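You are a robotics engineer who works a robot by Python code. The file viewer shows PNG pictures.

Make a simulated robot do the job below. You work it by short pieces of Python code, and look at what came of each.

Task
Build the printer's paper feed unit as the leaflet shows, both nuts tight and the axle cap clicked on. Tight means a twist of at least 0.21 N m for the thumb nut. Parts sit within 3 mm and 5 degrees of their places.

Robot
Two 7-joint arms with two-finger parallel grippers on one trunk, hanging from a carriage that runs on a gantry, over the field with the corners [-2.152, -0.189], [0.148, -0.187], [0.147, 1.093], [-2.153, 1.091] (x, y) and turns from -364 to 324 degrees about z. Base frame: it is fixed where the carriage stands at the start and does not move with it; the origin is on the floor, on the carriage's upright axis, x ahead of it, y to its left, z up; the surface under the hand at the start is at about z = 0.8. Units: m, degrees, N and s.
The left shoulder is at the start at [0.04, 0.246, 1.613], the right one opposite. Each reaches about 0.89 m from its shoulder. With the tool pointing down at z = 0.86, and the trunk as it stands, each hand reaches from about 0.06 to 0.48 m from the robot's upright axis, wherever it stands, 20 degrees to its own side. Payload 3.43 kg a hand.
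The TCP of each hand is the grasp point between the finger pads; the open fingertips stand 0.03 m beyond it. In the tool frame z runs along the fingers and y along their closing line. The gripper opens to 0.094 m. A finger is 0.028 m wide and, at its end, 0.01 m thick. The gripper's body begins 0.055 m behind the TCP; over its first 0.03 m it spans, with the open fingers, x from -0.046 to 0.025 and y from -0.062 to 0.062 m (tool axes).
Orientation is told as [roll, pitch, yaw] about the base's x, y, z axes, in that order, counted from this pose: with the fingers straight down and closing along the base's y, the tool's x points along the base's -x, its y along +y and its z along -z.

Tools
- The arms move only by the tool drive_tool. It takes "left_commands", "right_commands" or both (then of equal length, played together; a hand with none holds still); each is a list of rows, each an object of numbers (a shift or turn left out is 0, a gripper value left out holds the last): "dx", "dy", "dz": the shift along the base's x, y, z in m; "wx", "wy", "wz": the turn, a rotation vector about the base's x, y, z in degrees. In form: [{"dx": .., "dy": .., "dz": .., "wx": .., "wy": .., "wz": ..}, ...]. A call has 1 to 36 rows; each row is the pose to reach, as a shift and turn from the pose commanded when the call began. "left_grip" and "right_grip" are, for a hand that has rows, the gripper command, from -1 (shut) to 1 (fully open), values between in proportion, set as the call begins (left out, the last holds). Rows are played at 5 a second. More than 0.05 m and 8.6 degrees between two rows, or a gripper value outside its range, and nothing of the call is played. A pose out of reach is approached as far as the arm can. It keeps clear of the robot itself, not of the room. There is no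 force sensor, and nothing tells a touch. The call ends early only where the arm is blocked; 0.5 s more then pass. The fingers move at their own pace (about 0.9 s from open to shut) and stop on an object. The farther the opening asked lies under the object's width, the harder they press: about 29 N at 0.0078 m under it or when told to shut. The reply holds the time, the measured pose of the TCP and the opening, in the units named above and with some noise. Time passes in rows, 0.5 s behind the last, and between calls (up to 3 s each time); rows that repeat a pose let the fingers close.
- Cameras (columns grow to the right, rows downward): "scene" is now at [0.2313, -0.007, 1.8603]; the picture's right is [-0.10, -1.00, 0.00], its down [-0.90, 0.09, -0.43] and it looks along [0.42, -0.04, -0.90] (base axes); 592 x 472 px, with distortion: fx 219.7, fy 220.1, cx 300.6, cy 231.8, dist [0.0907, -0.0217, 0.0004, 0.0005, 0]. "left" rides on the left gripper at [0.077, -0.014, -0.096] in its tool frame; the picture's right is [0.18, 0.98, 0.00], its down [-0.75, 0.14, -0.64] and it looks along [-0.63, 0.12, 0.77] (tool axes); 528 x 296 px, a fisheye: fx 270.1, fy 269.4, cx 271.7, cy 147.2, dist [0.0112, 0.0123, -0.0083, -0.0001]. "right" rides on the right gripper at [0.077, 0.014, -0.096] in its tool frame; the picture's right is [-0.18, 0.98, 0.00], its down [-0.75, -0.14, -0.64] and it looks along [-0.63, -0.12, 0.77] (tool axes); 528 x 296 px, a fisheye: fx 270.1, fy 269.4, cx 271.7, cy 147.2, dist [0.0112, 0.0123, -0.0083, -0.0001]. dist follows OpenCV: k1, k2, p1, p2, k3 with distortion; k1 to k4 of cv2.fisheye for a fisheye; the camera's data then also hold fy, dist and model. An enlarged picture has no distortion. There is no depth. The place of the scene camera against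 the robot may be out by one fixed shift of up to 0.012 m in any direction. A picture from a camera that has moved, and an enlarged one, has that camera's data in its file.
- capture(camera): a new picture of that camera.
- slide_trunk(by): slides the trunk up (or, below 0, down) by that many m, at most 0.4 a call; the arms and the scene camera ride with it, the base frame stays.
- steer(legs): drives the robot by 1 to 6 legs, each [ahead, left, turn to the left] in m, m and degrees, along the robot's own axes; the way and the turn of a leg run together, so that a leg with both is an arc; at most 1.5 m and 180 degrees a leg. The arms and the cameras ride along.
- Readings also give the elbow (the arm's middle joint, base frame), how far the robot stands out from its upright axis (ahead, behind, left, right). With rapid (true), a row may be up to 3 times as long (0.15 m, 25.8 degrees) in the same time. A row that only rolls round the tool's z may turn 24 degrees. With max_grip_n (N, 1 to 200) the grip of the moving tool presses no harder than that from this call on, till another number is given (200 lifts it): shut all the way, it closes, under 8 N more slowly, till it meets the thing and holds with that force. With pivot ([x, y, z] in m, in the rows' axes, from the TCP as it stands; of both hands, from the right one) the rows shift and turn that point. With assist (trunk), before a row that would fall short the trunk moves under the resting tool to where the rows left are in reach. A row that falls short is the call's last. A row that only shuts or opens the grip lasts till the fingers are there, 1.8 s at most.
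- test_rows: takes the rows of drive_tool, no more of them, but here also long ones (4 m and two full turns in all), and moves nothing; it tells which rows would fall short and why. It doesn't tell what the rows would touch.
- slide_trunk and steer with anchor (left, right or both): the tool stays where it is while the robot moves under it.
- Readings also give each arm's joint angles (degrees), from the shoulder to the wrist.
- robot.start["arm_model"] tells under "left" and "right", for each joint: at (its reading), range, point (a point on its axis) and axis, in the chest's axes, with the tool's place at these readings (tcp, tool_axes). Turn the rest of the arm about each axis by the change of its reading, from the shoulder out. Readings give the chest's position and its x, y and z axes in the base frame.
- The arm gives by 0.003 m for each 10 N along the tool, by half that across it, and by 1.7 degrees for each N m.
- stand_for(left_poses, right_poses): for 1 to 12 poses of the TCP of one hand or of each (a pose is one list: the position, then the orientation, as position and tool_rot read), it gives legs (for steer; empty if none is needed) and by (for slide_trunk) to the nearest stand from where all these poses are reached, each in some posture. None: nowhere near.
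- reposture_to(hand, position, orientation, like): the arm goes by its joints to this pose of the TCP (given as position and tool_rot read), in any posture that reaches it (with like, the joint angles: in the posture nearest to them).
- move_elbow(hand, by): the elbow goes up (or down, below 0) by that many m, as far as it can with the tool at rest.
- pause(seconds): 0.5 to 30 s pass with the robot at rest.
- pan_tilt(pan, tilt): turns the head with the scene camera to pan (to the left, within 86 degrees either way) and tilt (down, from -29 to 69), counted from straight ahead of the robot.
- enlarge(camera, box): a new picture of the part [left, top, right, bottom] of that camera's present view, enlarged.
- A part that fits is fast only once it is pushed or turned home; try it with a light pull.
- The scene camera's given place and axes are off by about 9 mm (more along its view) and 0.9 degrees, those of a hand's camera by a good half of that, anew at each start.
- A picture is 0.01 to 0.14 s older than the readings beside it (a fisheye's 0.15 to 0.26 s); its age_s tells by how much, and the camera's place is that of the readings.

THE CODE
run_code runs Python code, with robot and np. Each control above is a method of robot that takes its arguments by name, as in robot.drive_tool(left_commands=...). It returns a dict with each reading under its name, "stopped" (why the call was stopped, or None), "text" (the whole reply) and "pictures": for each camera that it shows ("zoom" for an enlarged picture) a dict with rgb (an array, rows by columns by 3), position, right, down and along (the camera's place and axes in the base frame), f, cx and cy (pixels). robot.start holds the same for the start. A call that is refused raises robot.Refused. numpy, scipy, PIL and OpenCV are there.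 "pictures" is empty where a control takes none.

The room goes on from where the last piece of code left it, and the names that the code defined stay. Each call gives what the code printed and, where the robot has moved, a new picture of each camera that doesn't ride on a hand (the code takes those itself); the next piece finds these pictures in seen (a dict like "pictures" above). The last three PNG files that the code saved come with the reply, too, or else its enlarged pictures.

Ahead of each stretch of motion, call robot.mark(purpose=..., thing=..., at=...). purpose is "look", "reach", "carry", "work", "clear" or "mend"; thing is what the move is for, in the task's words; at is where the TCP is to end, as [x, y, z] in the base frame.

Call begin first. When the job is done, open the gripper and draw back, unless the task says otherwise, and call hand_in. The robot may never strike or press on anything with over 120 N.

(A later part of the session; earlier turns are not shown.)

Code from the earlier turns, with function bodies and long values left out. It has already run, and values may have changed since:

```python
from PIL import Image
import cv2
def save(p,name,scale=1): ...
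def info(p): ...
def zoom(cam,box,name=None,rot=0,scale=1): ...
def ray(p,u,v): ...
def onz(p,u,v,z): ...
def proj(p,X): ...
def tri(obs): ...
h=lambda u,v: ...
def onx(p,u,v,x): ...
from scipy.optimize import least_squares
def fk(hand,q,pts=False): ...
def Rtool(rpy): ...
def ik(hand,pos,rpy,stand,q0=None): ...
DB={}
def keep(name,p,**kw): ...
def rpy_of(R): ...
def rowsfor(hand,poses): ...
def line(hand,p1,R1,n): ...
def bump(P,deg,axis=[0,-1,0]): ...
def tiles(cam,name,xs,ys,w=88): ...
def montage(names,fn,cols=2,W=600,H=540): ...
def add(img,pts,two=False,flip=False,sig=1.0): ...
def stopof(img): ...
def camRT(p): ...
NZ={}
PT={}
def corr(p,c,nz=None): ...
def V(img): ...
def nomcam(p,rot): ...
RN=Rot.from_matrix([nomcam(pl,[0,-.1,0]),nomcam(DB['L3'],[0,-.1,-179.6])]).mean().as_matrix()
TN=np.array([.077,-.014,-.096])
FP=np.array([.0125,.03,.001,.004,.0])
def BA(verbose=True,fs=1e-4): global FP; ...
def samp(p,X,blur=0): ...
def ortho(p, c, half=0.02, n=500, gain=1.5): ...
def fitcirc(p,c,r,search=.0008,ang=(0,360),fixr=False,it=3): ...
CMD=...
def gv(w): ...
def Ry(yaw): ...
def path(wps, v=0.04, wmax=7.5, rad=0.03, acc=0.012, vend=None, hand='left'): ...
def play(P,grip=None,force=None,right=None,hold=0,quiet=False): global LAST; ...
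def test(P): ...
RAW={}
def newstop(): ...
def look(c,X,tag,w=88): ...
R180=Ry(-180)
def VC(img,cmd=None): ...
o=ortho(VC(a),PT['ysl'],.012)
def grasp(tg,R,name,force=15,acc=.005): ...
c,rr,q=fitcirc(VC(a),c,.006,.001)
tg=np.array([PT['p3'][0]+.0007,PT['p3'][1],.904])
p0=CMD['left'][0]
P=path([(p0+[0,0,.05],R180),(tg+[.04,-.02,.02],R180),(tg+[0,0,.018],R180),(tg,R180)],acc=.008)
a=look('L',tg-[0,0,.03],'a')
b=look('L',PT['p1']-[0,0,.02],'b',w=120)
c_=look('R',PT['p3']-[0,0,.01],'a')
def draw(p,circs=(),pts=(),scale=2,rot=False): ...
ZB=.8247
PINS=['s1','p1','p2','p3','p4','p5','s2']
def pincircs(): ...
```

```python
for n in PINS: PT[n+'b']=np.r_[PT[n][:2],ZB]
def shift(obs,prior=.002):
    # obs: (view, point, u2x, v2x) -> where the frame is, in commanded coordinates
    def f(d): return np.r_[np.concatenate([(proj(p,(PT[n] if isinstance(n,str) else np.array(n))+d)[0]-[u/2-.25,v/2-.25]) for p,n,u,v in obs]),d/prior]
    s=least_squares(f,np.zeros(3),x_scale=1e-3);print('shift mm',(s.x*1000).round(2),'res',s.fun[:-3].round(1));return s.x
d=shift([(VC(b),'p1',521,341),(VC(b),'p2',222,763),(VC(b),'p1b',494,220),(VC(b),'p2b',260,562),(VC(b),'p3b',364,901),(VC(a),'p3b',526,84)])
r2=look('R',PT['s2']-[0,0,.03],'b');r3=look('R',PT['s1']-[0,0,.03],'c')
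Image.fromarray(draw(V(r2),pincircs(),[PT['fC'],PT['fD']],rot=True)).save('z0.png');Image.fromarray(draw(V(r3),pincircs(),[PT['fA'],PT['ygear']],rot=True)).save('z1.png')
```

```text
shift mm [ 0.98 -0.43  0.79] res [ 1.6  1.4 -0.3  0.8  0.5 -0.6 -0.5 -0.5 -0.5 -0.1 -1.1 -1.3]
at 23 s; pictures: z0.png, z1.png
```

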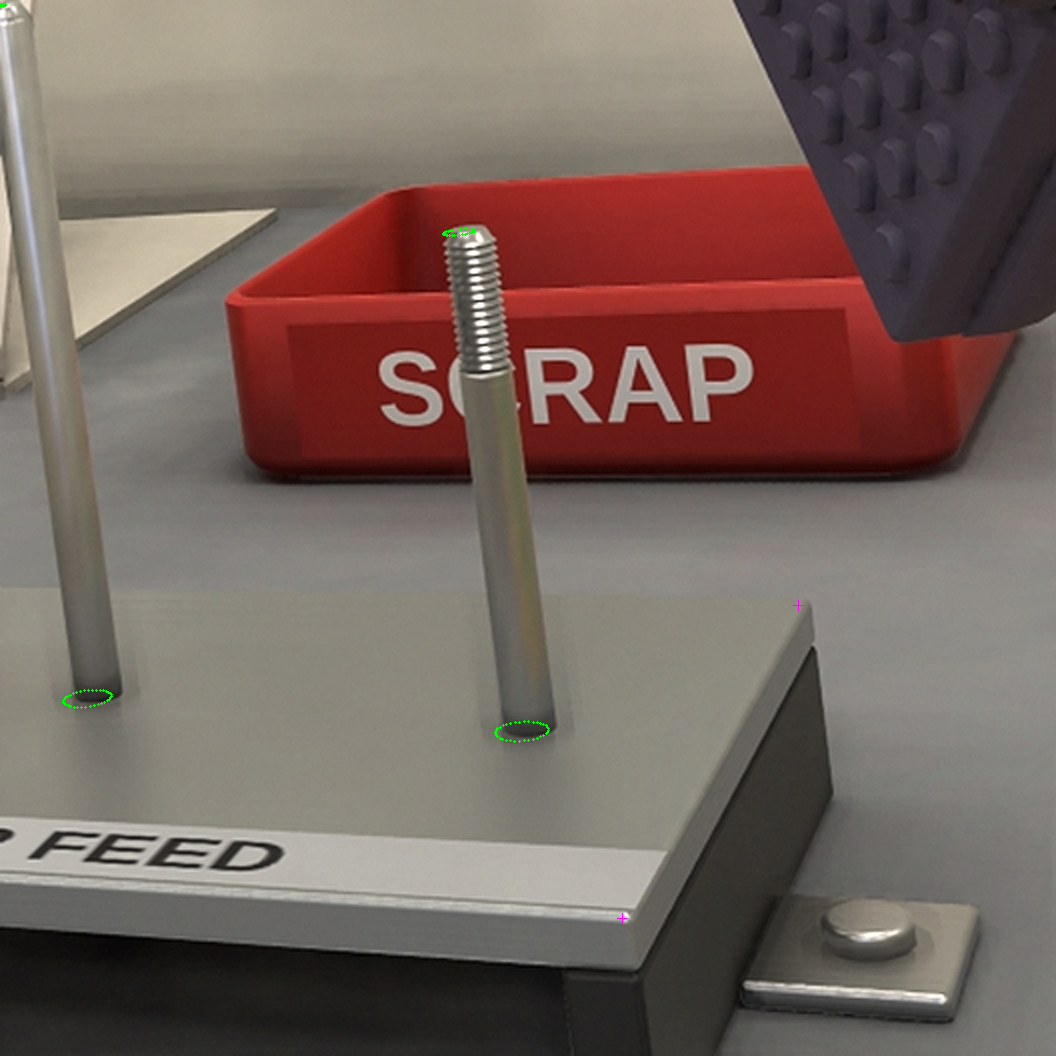

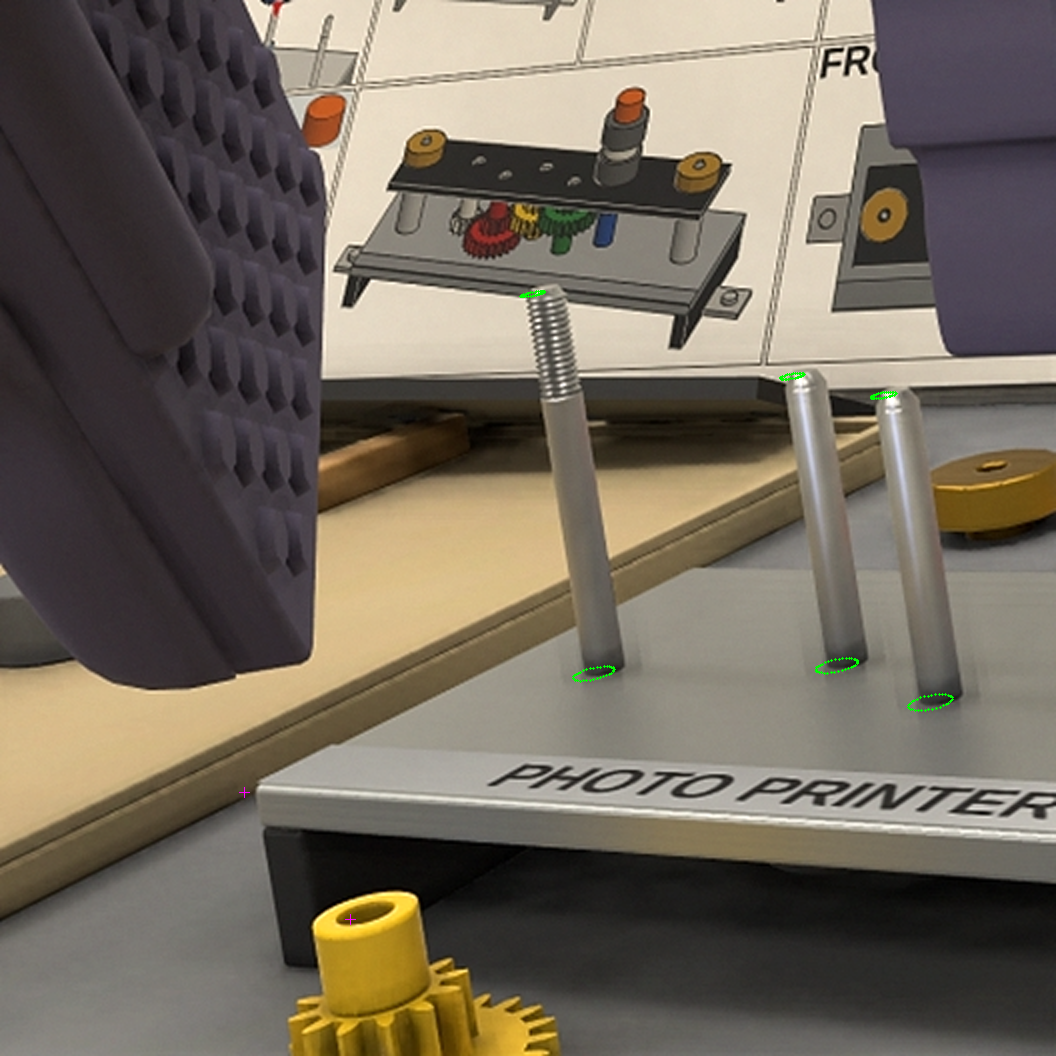

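```python
add(c_,dict(p1=(228,421),p2=(326,440),p3=(541,412),p4=(664,434),p5=(842,37),nut1=(428,521)),two=True,flip=True)
add(r2,dict(s2=(468,229),fC=(808,601),fD=(630,915),tabB=(868,916)),two=True,flip=True)
add(r3,dict(s1=(545,289),fA=(258,786),ygear=(366,912),p1=(804,372),p2=(896,390)),two=True,flip=True)
add(b,dict(p1=(521,341),p2=(222,763)),two=True)
BA(False)
for n in PINS: PT[n+'b']=np.r_[PT[n][:2],ZB];print(n,PT[n])
print(NZ['R6'],NZ['L6'])
RFIX=V(c_)
def RV(img):
    p=dict(DB[img]);p.update({k:RFIX[k] for k in ('position','right','down','along')});return p
d=shift([(VC(b),'p1',521,341),(VC(b),'p2',222,763),(VC(b),'p1b',494,220),(VC(b),'p2b',260,562),(VC(b),'p3b',364,901),(VC(a),'p3b',526,84)])
t,R=CMD['left'];w=.0111
def tips(w,d=np.zeros(3)):
    t,R=CMD['left'];return [t-d+R@np.array([sx*FP[0],sy*(w/2+k),FP[1]]) for sx in(-1,1) for sy in (-1,1) for k in (FP[2],FP[3])]
Image.fromarray(draw(RV(c_),pincircs(),tips(w,d),rot=True)).save('z0.png')
```

```text
rms 0.49 [] finger [[-0.5, -0.7], [0.6, 0.0], [1.0, 0.9], [0.2, 0.8], [0.3, -0.7], [-1.1, -0.1], [-1.1, -0.5]] [14.3055 28.8859  0.5233  3.9447  0.161 ]
L [ 0.79 -0.3  -0.41] [ 2.44  1.15 11.04 -0.  ] sd [0.23 0.68 0.9 ]
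R [ 0.54 -0.31 -0.11] [-1.65 -2.61 -1.52 -0.  ] sd [0.66 1.16 0.76]
S [ 0.97 -0.13  0.04] [ 1.09 -4.68 17.75 -0.  ] sd [1.21 1.65 1.58]
s1 [ 0.1963 -0.0221  0.8826]
p1 [ 0.1563 -0.0283  0.8676]
p2 [ 0.1317 -0.016   0.8678]
p3 [ 0.107  -0.0284  0.8678]
p4 [ 0.0824 -0.0161  0.8678]
p5 [ 0.0578 -0.0286  0.9122]
s2 [ 0.001  -0.0226  0.8828]
[-0.      0.0001  0.001   0.0003  0.0009  0.    ] [-0.0002  0.0001  0.     -0.0005 -0.0007  0.0003]
shift mm [ 0.69 -0.76  1.18] res [ 0.7  1.2  0.3  0.7 -0.3 -0.8  0.1 -0.9 -0.3  0.2 -0.7 -0.8]
at 23 s; pictures: z0.png
```

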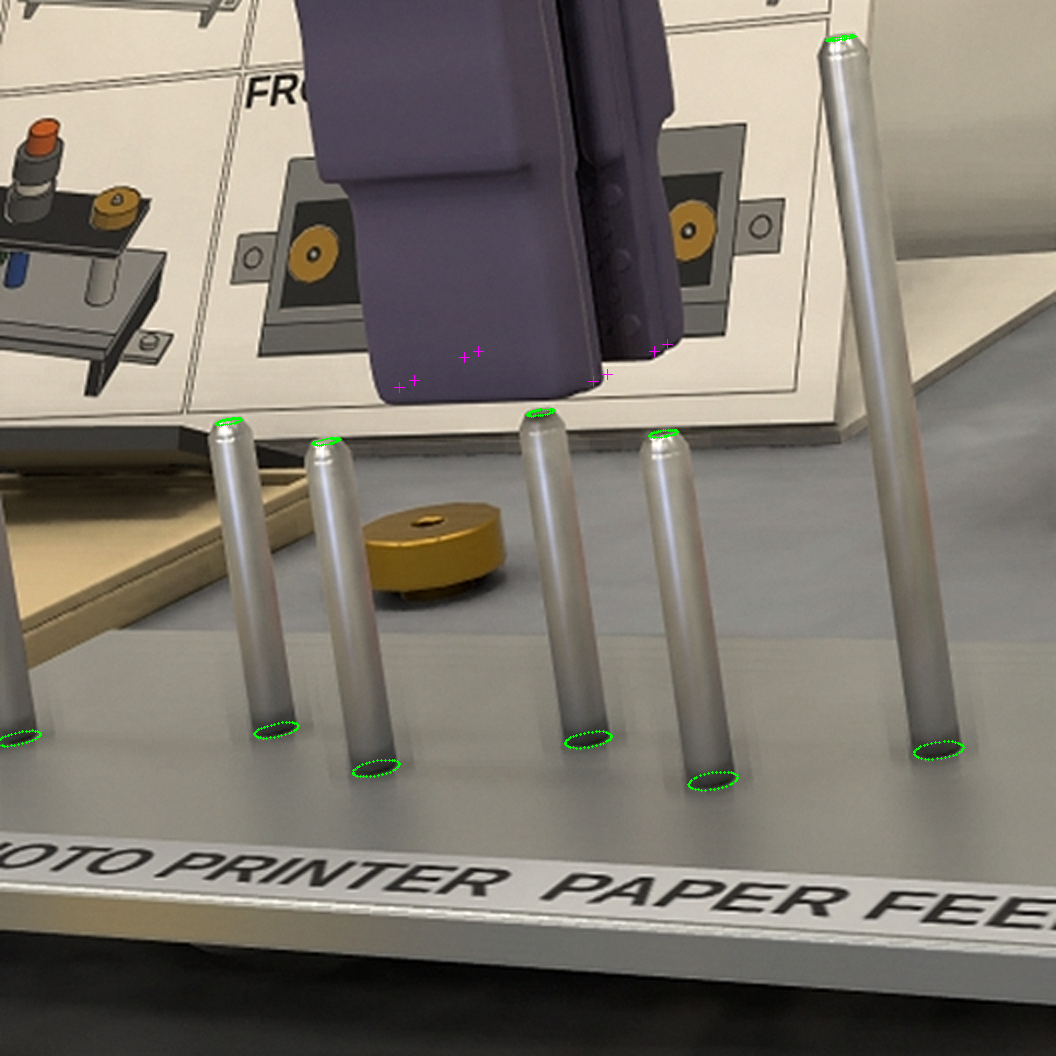

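```python
def insert(xy,zend,name,R=None,v=.012,first=.0015):
    p0=CMD['left'][0];R=CMD['left'][1] if R is None else R
    robot.mark(purpose='carry',thing=name,at=[float(xy[0]),float(xy[1]),float(zend)])
    a=np.array([xy[0],xy[1],p0[2]-first]);n1=2
    P=[(a,R),(a-[0,0,.0015],R)];z=a[2]-.0015;step=.003
    while z>zend+1e-6:
        z=max(zend,z-min(step,max(.002,(z-zend)*.6)));P.append((np.array([xy[0],xy[1],z]),R));step=min(v,step+.0015)
    return play(P)
insert([.1087,-.0291],.861,'yellow sleeve')
s=newstop();a=look('L',CMD['left'][0]-[0,0,.025],'a');c_=look('R',PT['p3']-[0,0,.02],'a')
Image.fromarray(draw(VC(a),[([*(PT['p3']+d)],.0017),(CMD['left'][0]+[-.0006,0,-.0235],.006)])).save('z0.png');Image.fromarray(draw(RV(c_),[],tips(w,d),rot=True)).save('z1.png')
```

```text
t 25.2 rows 10 cmd [ 0.1087 -0.0291  0.861 ] err mm [-0.1  1.   0.2] deg [ 0.2 -0.  -0.1] w 0.0111 q [0.0, 0.8, -43.9, 88.7, -16.5, -88.1, -30.2] [270.0, -170.0]
at 25 s; pictures: scene, z0.png, z1.png
```

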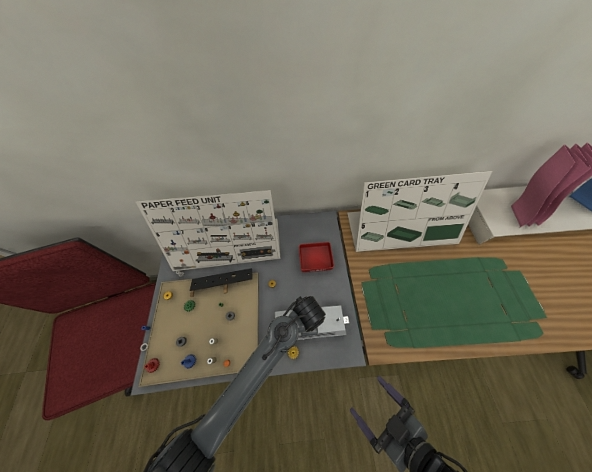

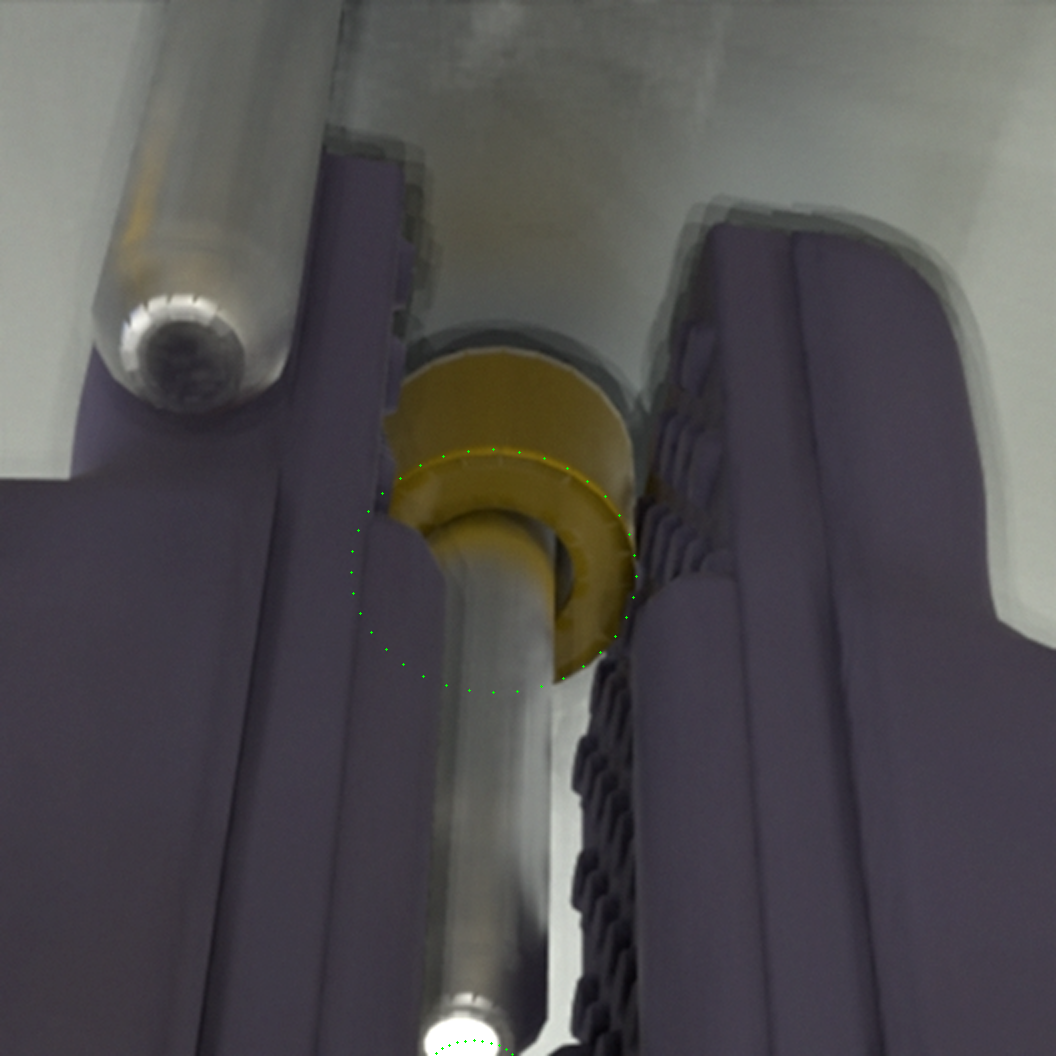

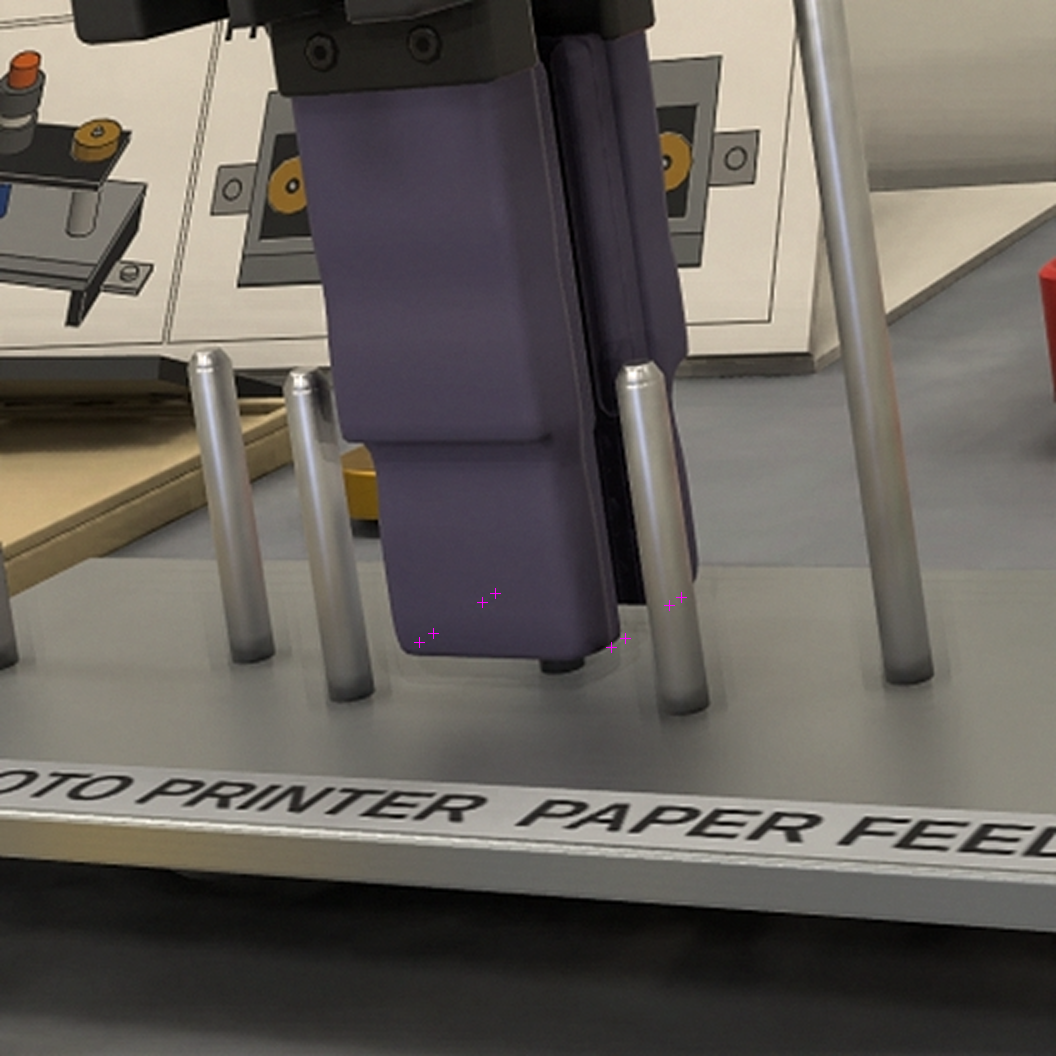

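```python
def release(name,w=.026):
    robot.mark(purpose='clear',thing=name,at=CMD['left'][0].tolist());play([CMD['left']],grip=gv(w),quiet=True)
def goto_pick(name,tg,R,zup,w=None,via=None,zin=.025,acc=.011):
    p0=CMD['left'][0];tg=np.array(tg,float)
    wps=[([p0[0],p0[1],zup],None)]+(via or [])+[([tg[0],tg[1],max(tg[2]+zin,min(zup,tg[2]+.05))],R),(tg,R)]
    P=path(wps,acc=acc,rad=.022);t=test(P)
    if 'every row' not in t: print(t);raise RuntimeError('reach')
    robot.mark(purpose='reach',thing=name,at=tg.tolist());return play(P,grip=None if w is None else gv(w),hold=1)
def findcirc(img,c,rs,search=.0025,view=None):
    p=VC(img) if view is None else view;c=np.array(c,float);best=None
    th=np.linspace(0,2*np.pi,48,endpoint=False);U=np.c_[np.cos(th),np.sin(th),0*th];g=np.arange(-search,search+1e-9,.0002)
    D=np.stack(np.meshgrid(g,g,[0.],indexing='ij'),-1).reshape(-1,3);sc=0
    for r in rs:
        A=samp(p,c+D[:,None]+U[None]*(r-.00025),.7);B=samp(p,c+D[:,None]+U[None]*(r+.00025),.7);sc=sc+np.sqrt(np.nan_to_num(np.linalg.norm(A-B,axis=-1))).mean(1)
    c=c+D[sc.argmax()];out=[]
    for r in rs:
        cc,rr,q=fitcirc(p,c,r,.0006);print('  circ',cc,'D',round(rr*2000,2),'q',round(q,2));out.append(cc)
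    return np.mean(out,0)
release('yellow sleeve')
tg=np.r_[PT['gsl'][:2],.8245+.03+.016]
goto_pick('green sleeve',tg,R180,.925)
s=newstop();a=look('L',PT['gsl'],'a');c_=look('R',PT['p3']-[0,0,.02],'a')
c=findcirc(a,PT['gsl'],[.00335,.006])
Image.fromarray(draw(VC(a),[(c,.006)])).save('z0.png');Image.fromarray(draw(RV(c_),rot=True,scale=1)).save('z1.png')
```

```text
t 29.2 rows 15 cmd [ 0.4127 -0.1138  0.8705] err mm [-0.5  0.7 -0.1] deg [ 0.2 -0.  -0.1] w 0.0252 q [-5.5, -0.8, 9.3, 95.5, -26.9, -89.9, -73.0] [150.0, -340.0]
  circ [ 0.4106 -0.1151  0.8246] D 6.85 q 0.28
  circ [ 0.4106 -0.1147  0.8246] D 11.38 q 0.32
at 30 s; pictures: scene, z0.png, z1.png
```

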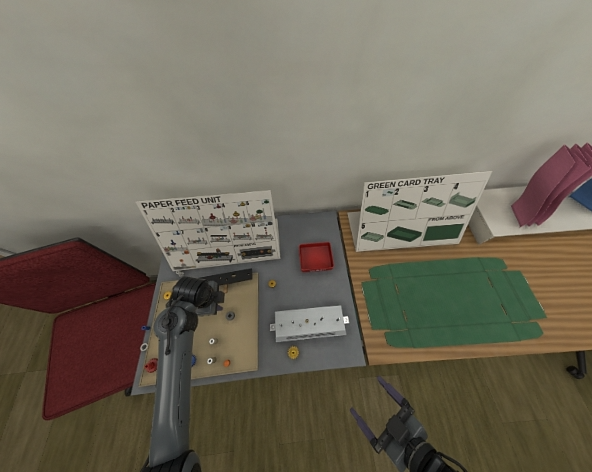

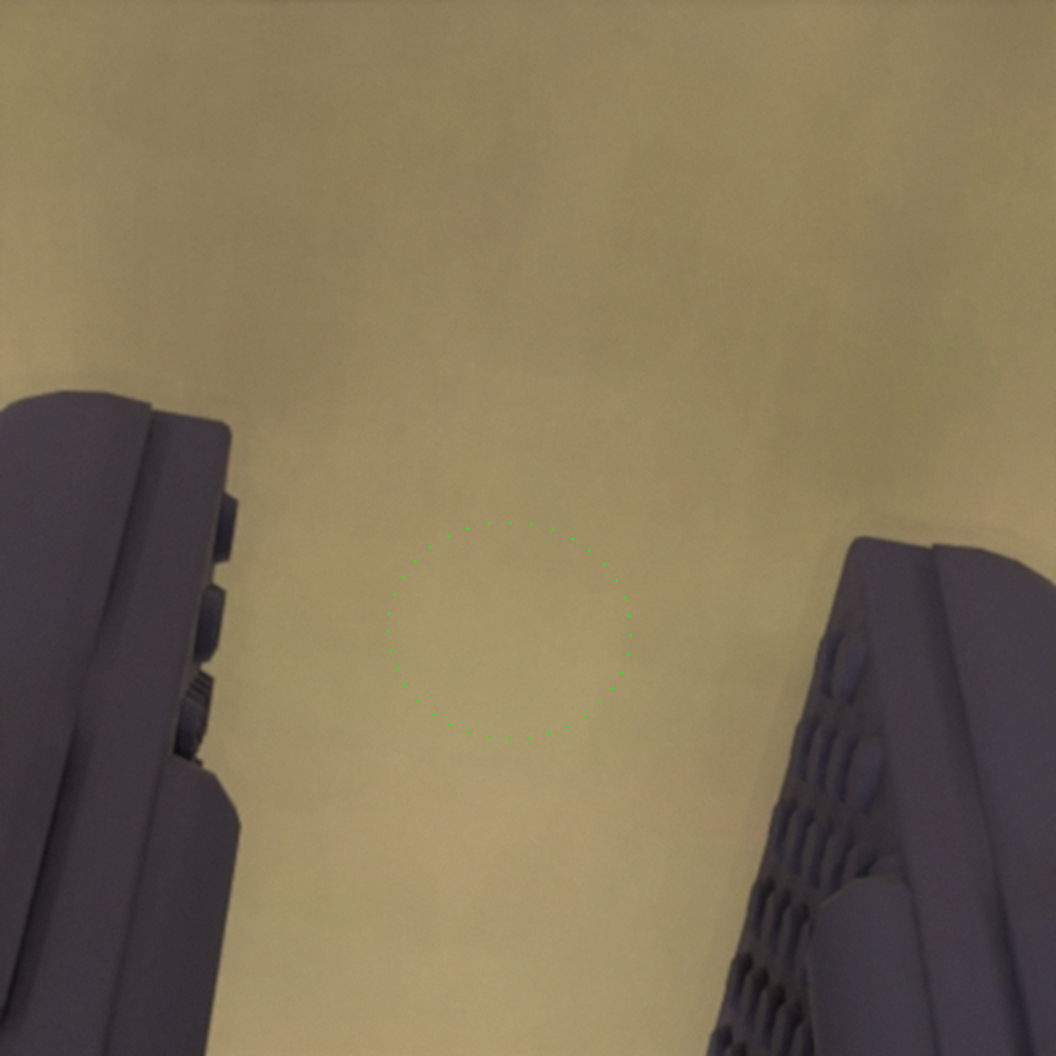

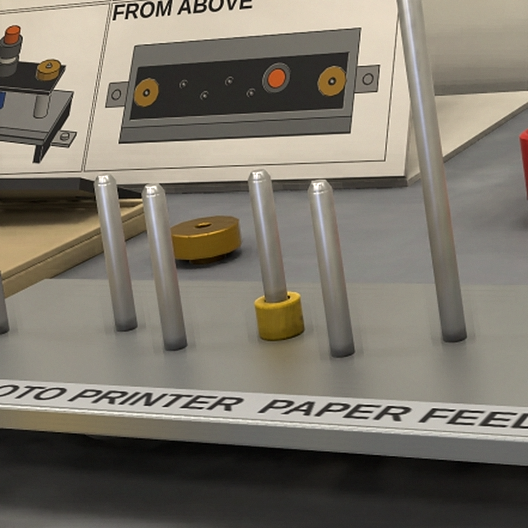

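```python
save(RAW['L'],'left.png',2);save(RAW['R'],'right.png',2);zoom('scene',[140,265,280,385],'z0.png',scale=2)
```

```text
at 30 s; pictures: left.png, right.png, z0.png
```

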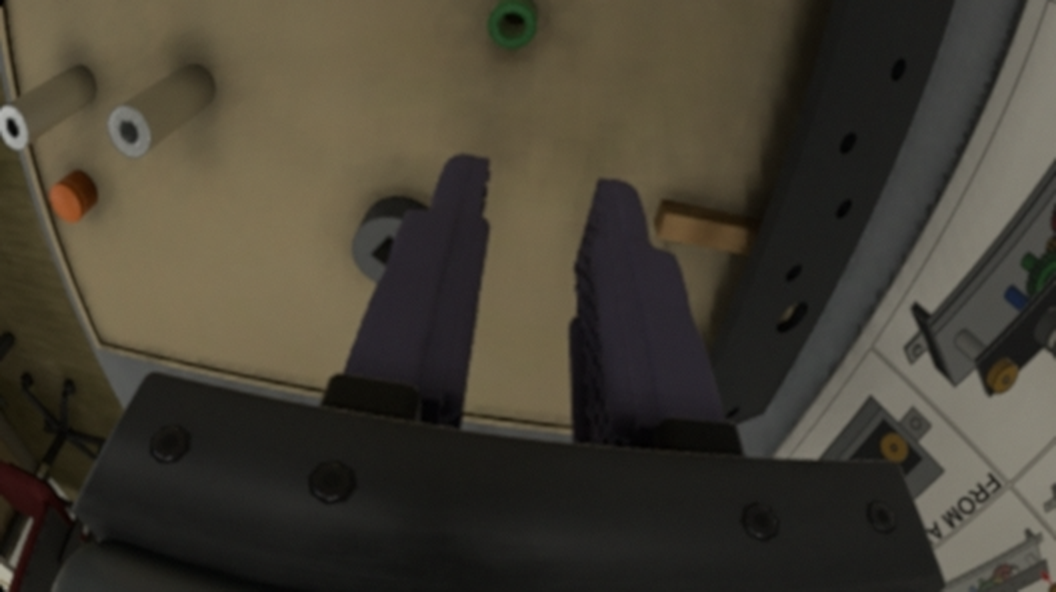

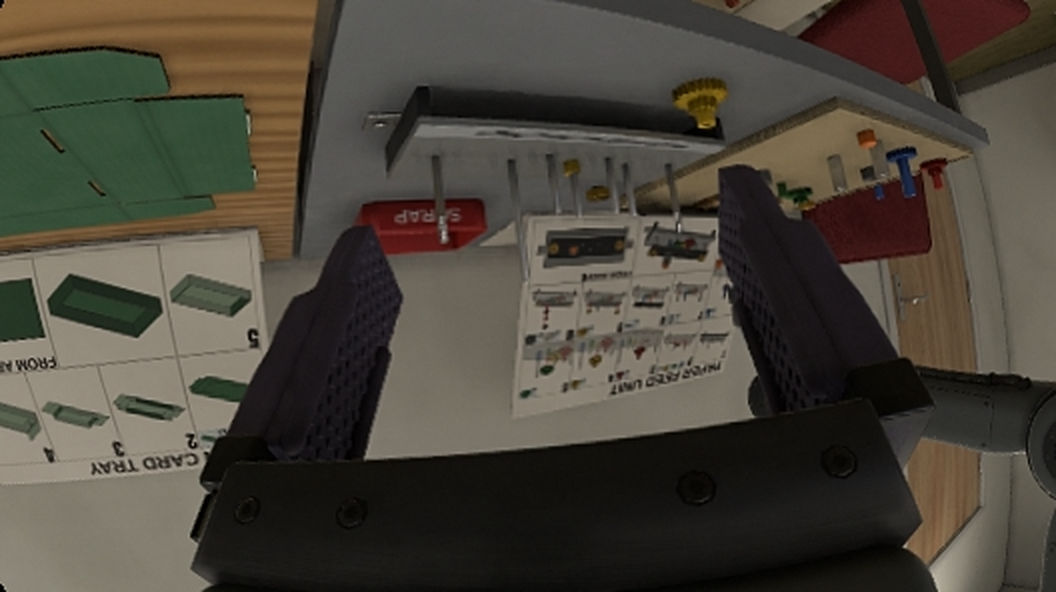

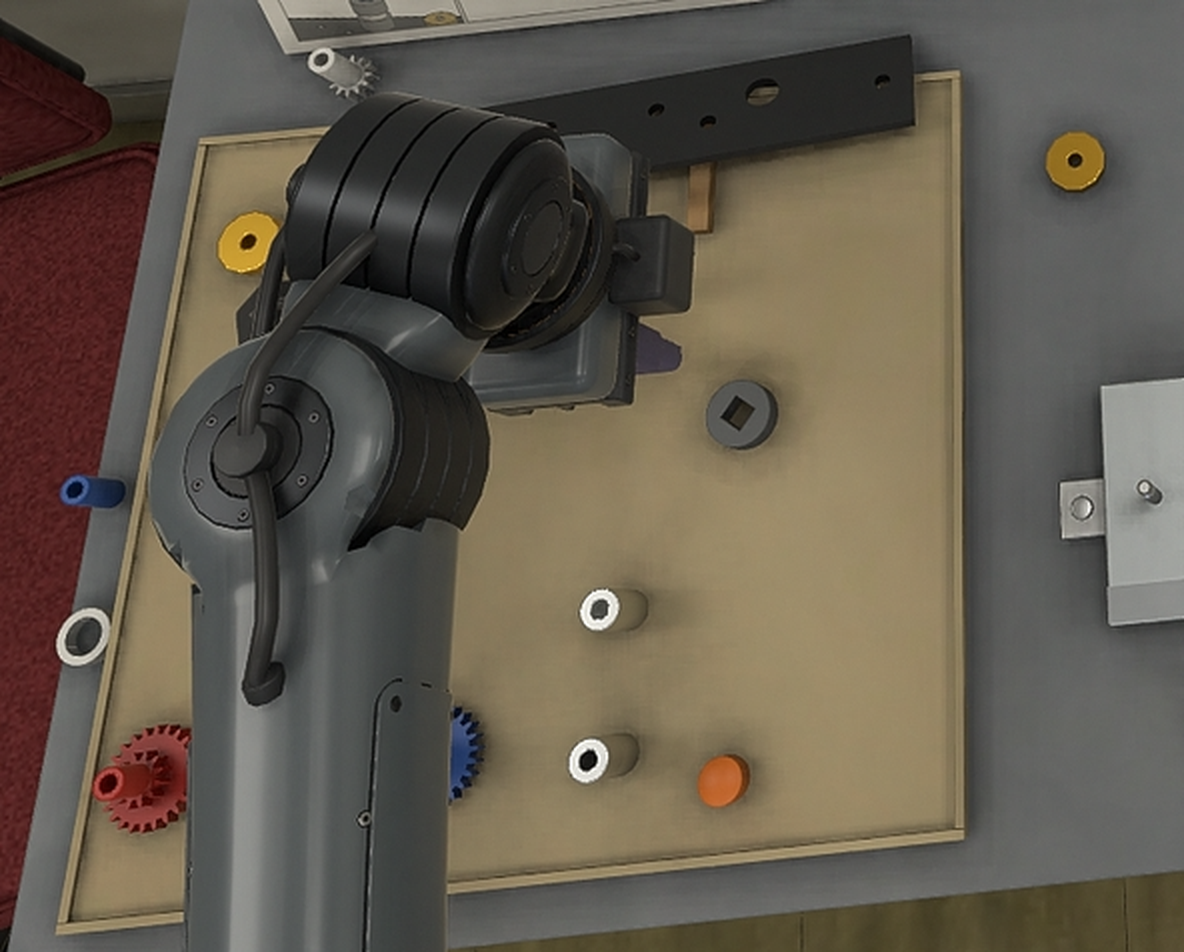

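```python
g=onz(VC(s),*h(513,25),.8245);print(g)
a=look('L',g,'b');c=findcirc(a,g,[.00335,.006])
Image.fromarray(draw(VC(a),[(c,.006),(c-[0,0,.018],.006)])).save('z0.png')
```

```text
[ 0.4564 -0.1001  0.8245]
  circ [ 0.4562 -0.1     0.8245] D 6.64 q 0.9
  circ [ 0.4562 -0.1     0.8245] D 12.0 q 0.99
at 30 s; pictures: z0.png
```

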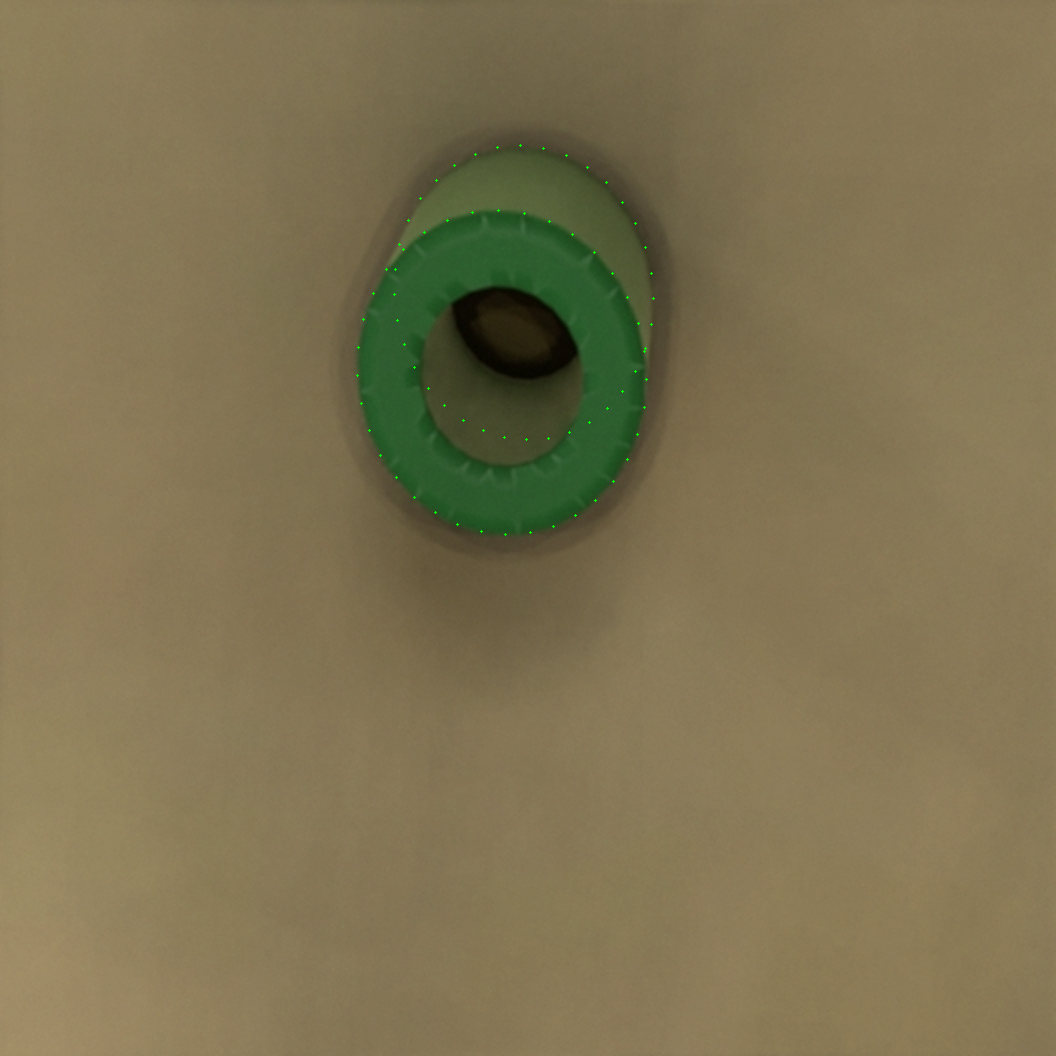

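```python
tg=np.array([.4562,-.1000,.8455]);robot.mark(purpose='reach',thing='green sleeve',at=tg.tolist())
play(path([([tg[0],tg[1],.8695],R180),(tg,R180)],v=.02,acc=.005,rad=.009),hold=1)
s=newstop();a=look('L',[*tg[:2],.8245],'a');c=findcirc(a,[*tg[:2],.8245],[.00335,.006])
Image.fromarray(draw(VC(a),[(c,.006),(c-[0,0,.018],.006)],scale=1)).save('z0.png')
if np.abs(c[:2]-tg[:2]).max()<.0015:
    play([CMD['left']],grip=-1,force=15)
    s=newstop();a=look('L',c,'a');c=findcirc(a,c,[.00335,.006],.001);print(c-CMD['left'][0])
    Image.fromarray(draw(VC(a),[(c,.006),(c-[0,0,.018],.006)],scale=1)).save('z1.png')
```

```text
t 31.5 rows 9 cmd [ 0.4562 -0.1     0.8455] err mm [0.8 0.7 1.1] deg [ 0.2 -0.  -0.1] w 0.0252 q [-6.2, 0.6, 15.1, 91.9, -28.9, -85.4, -76.7] [180.0, -210.0]
  circ [ 0.459  -0.0977  0.8245] D 7.36 q 0.35
  circ [ 0.4588 -0.0974  0.8245] D 12.37 q 0.32
at 32 s; pictures: scene, z0.png
```

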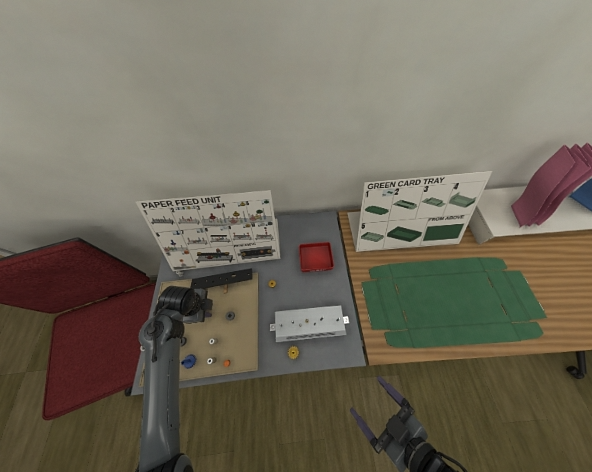

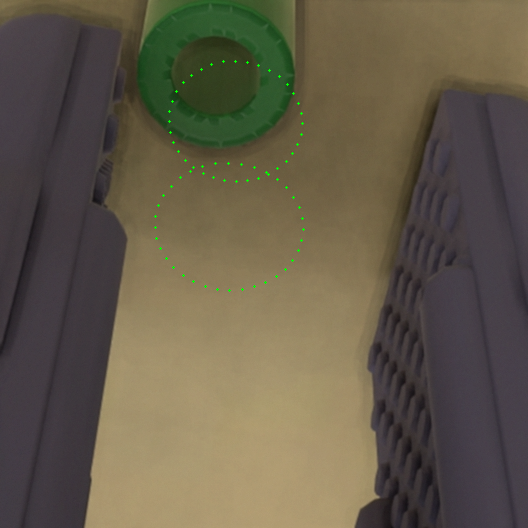

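```python
g=onz(VC(a),217,75,.8245);a=look('L',g,'b');c=findcirc(a,g,[.00335,.006]);print(c-CMD['left'][0],DB[a]['age_s'])
Image.fromarray(draw(VC(a),[(c,.006),(c-[0,0,.018],.006)],scale=1)).save('z0.png');save(RAW['L'],'left.png',2)
```

```text
circ [ 0.4718 -0.0943  0.8245] D 6.74 q 0.71
  circ [ 0.4718 -0.0943  0.8245] D 11.91 q 0.76
[ 0.0156  0.0057 -0.021 ] 0.221
at 32 s; pictures: z0.png, left.png
```

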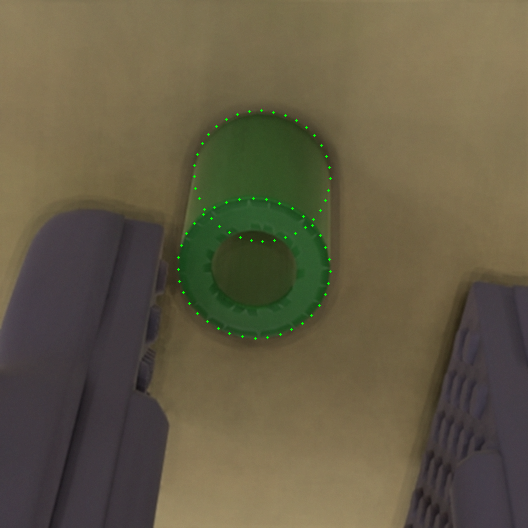

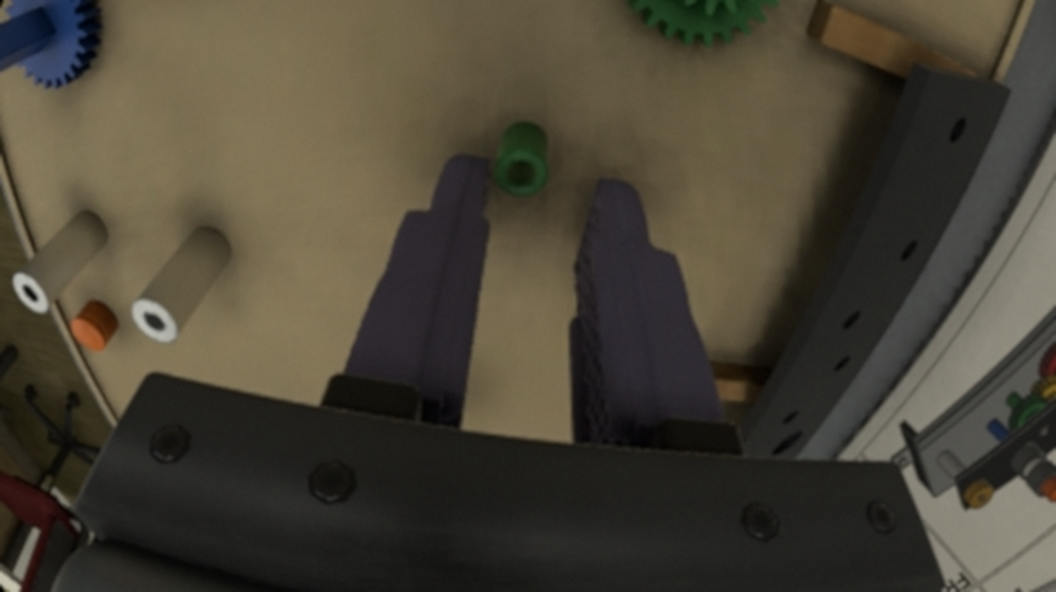

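```python
tg=np.array([.4716,-.0943,.8455]);robot.mark(purpose='reach',thing='green sleeve',at=tg.tolist())
play(path([(tg+[-.007,0,0],R180),(tg,R180)],v=.01,acc=.003,rad=.004),hold=1)
def check_close(top,rs,name,tol=.0018,force=15,h_=None):
    s=newstop();t=CMD['left'][0];a=look('L',[*t[:2],top],'a');c=findcirc(a,[*t[:2],top],rs);ims=[draw(VC(a),[(c,r) for r in rs],scale=1)]
    print('before',((c-t)*1000).round(2))
    if np.abs(c[:2]-t[:2]).max()<tol:
        play([CMD['left']],grip=-1,force=force)
        s=newstop();a=look('L',c,'a');c=findcirc(a,c,rs,.002);print('held',((c-t)*1000).round(2));ims.append(draw(VC(a),[(c,r) for r in rs],scale=1))
    montage(ims,'z0.png');return c-t
off=check_close(.8245,[.00335,.006],'green sleeve')
```

```text
t 33.0 rows 6 cmd [ 0.4716 -0.0943  0.8455] err mm [-0.4  0.2  0.2] deg [ 0.2 -0.  -0.1] w 0.0252 q [-6.5, 0.3, 18.0, 92.2, -30.3, -85.5, -78.2] [180.0, -210.0]
  circ [ 0.4723 -0.094   0.8245] D 6.74 q 0.65
  circ [ 0.4725 -0.094   0.8245] D 11.93 q 0.68
before [  0.81   0.25 -21.  ]
t 34.2 rows 1 cmd [ 0.4716 -0.0943  0.8455] err mm [-0.3  0.2  0. ] deg [ 0.2 -0.  -0.1] w 0.0113 q [-6.5, 0.3, 18.0, 92.2, -30.3, -85.4, -78.2] [180.0, -210.0]
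  circ [ 0.4724 -0.0943  0.8245] D 6.73 q 0.56
  circ [ 0.4726 -0.0943  0.8245] D 12.16 q 0.5
held [  0.95  -0.   -21.  ]
at 34 s; pictures: scene, z0.png
```

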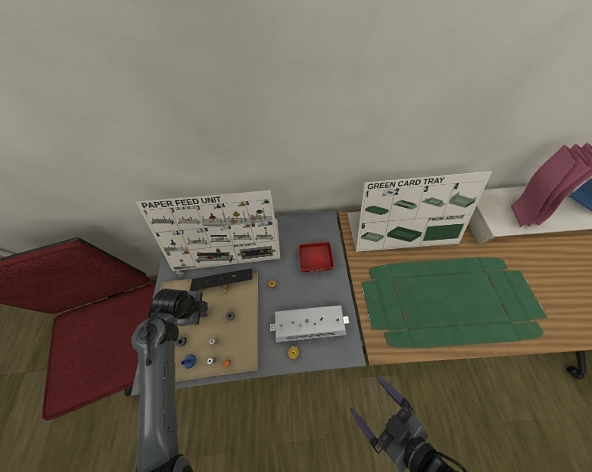

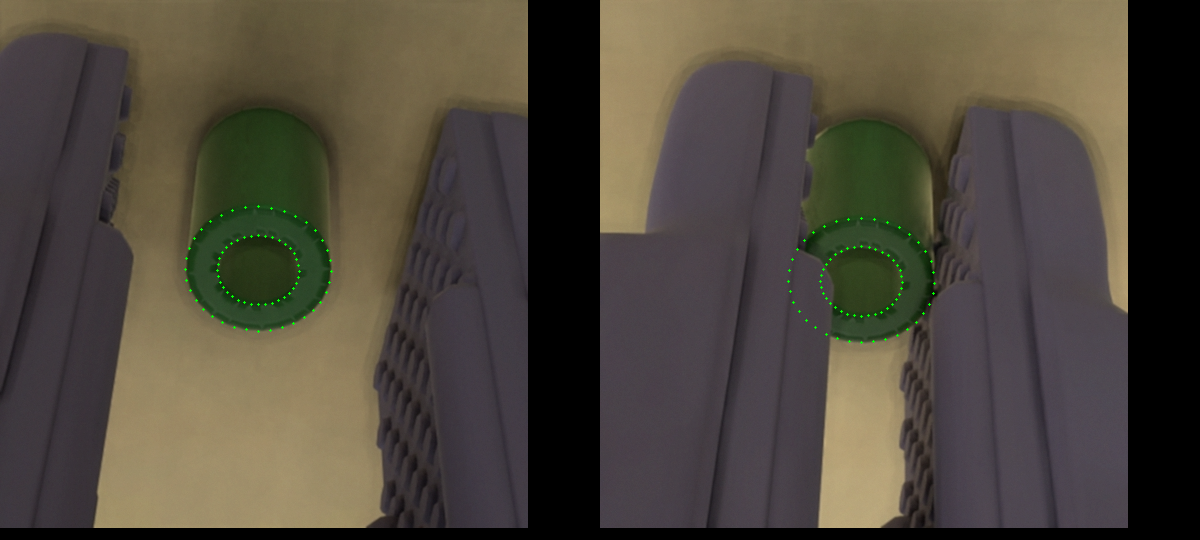

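```python
D0=np.array([.0007,-.0008,.001])
def carry(name,pin,off,below,R=R180,gap=.004,clear=.893,via=None,lift=None):
    p0=CMD['left'][0];X=PT[pin]+D0;tg=np.array([X[0]-off[0],X[1]-off[1],X[2]+below+gap]);zc=max(clear+below,tg[2]+.014)
    wps=[([p0[0],p0[1],lift or min(zc,p0[2]+.06)],None)]+(via or [])+[([tg[0]+.13 if p0[0]-tg[0]>.2 else (tg[0]+p0[0])/2,tg[1]+(p0[1]-tg[1])*.3,zc],R),([tg[0],tg[1],zc],R),(tg,R)]
    P=path(wps,acc=.008,rad=.02);t=test(P)
    if 'every row' not in t: print(t);raise RuntimeError('reach')
    robot.mark(purpose='carry',thing=name,at=tg.tolist());play(P,hold=1)
def views(pin,circs,ref=None,w=130):
    global a,b,c_
    s=newstop();t=CMD['left'][0];a=look('L',PT[pin]+[0,0,.004],'a');b=look('L',PT[pin]+[.035,0,-.012] if ref is None else ref,'b',w=w);c_=look('R',PT[pin]-[0,0,.01],'a')
    pc=[(c+D0,r) for c,r in [(np.array(c),r) for c,r in pincircs()]]
    Image.fromarray(draw(VC(a),pc+[(t+o,r) for o,r in circs])).save('z0.png');Image.fromarray(draw(VC(b),pc)).save('z1.png');Image.fromarray(draw(RV(c_),[(t+o-D0,r) for o,r in circs],rot=True)).save('z2.png')
carry('green sleeve','p4',off,.039)
views('p4',[(off,.006),(off-[0,0,.018],.006)])
```

```text
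t 38.0 rows 18 cmd [ 0.0821 -0.0169  0.9118] err mm [1.1 0.1 1.4] deg [ 0.2 -0.  -0. ] w 0.0115 q [-0.7, -2.2, -44.9, 94.9, -19.4, -96.3, -26.3] [100.0, -270.0]
at 38 s; pictures: scene, z0.png, z1.png, z2.png
```

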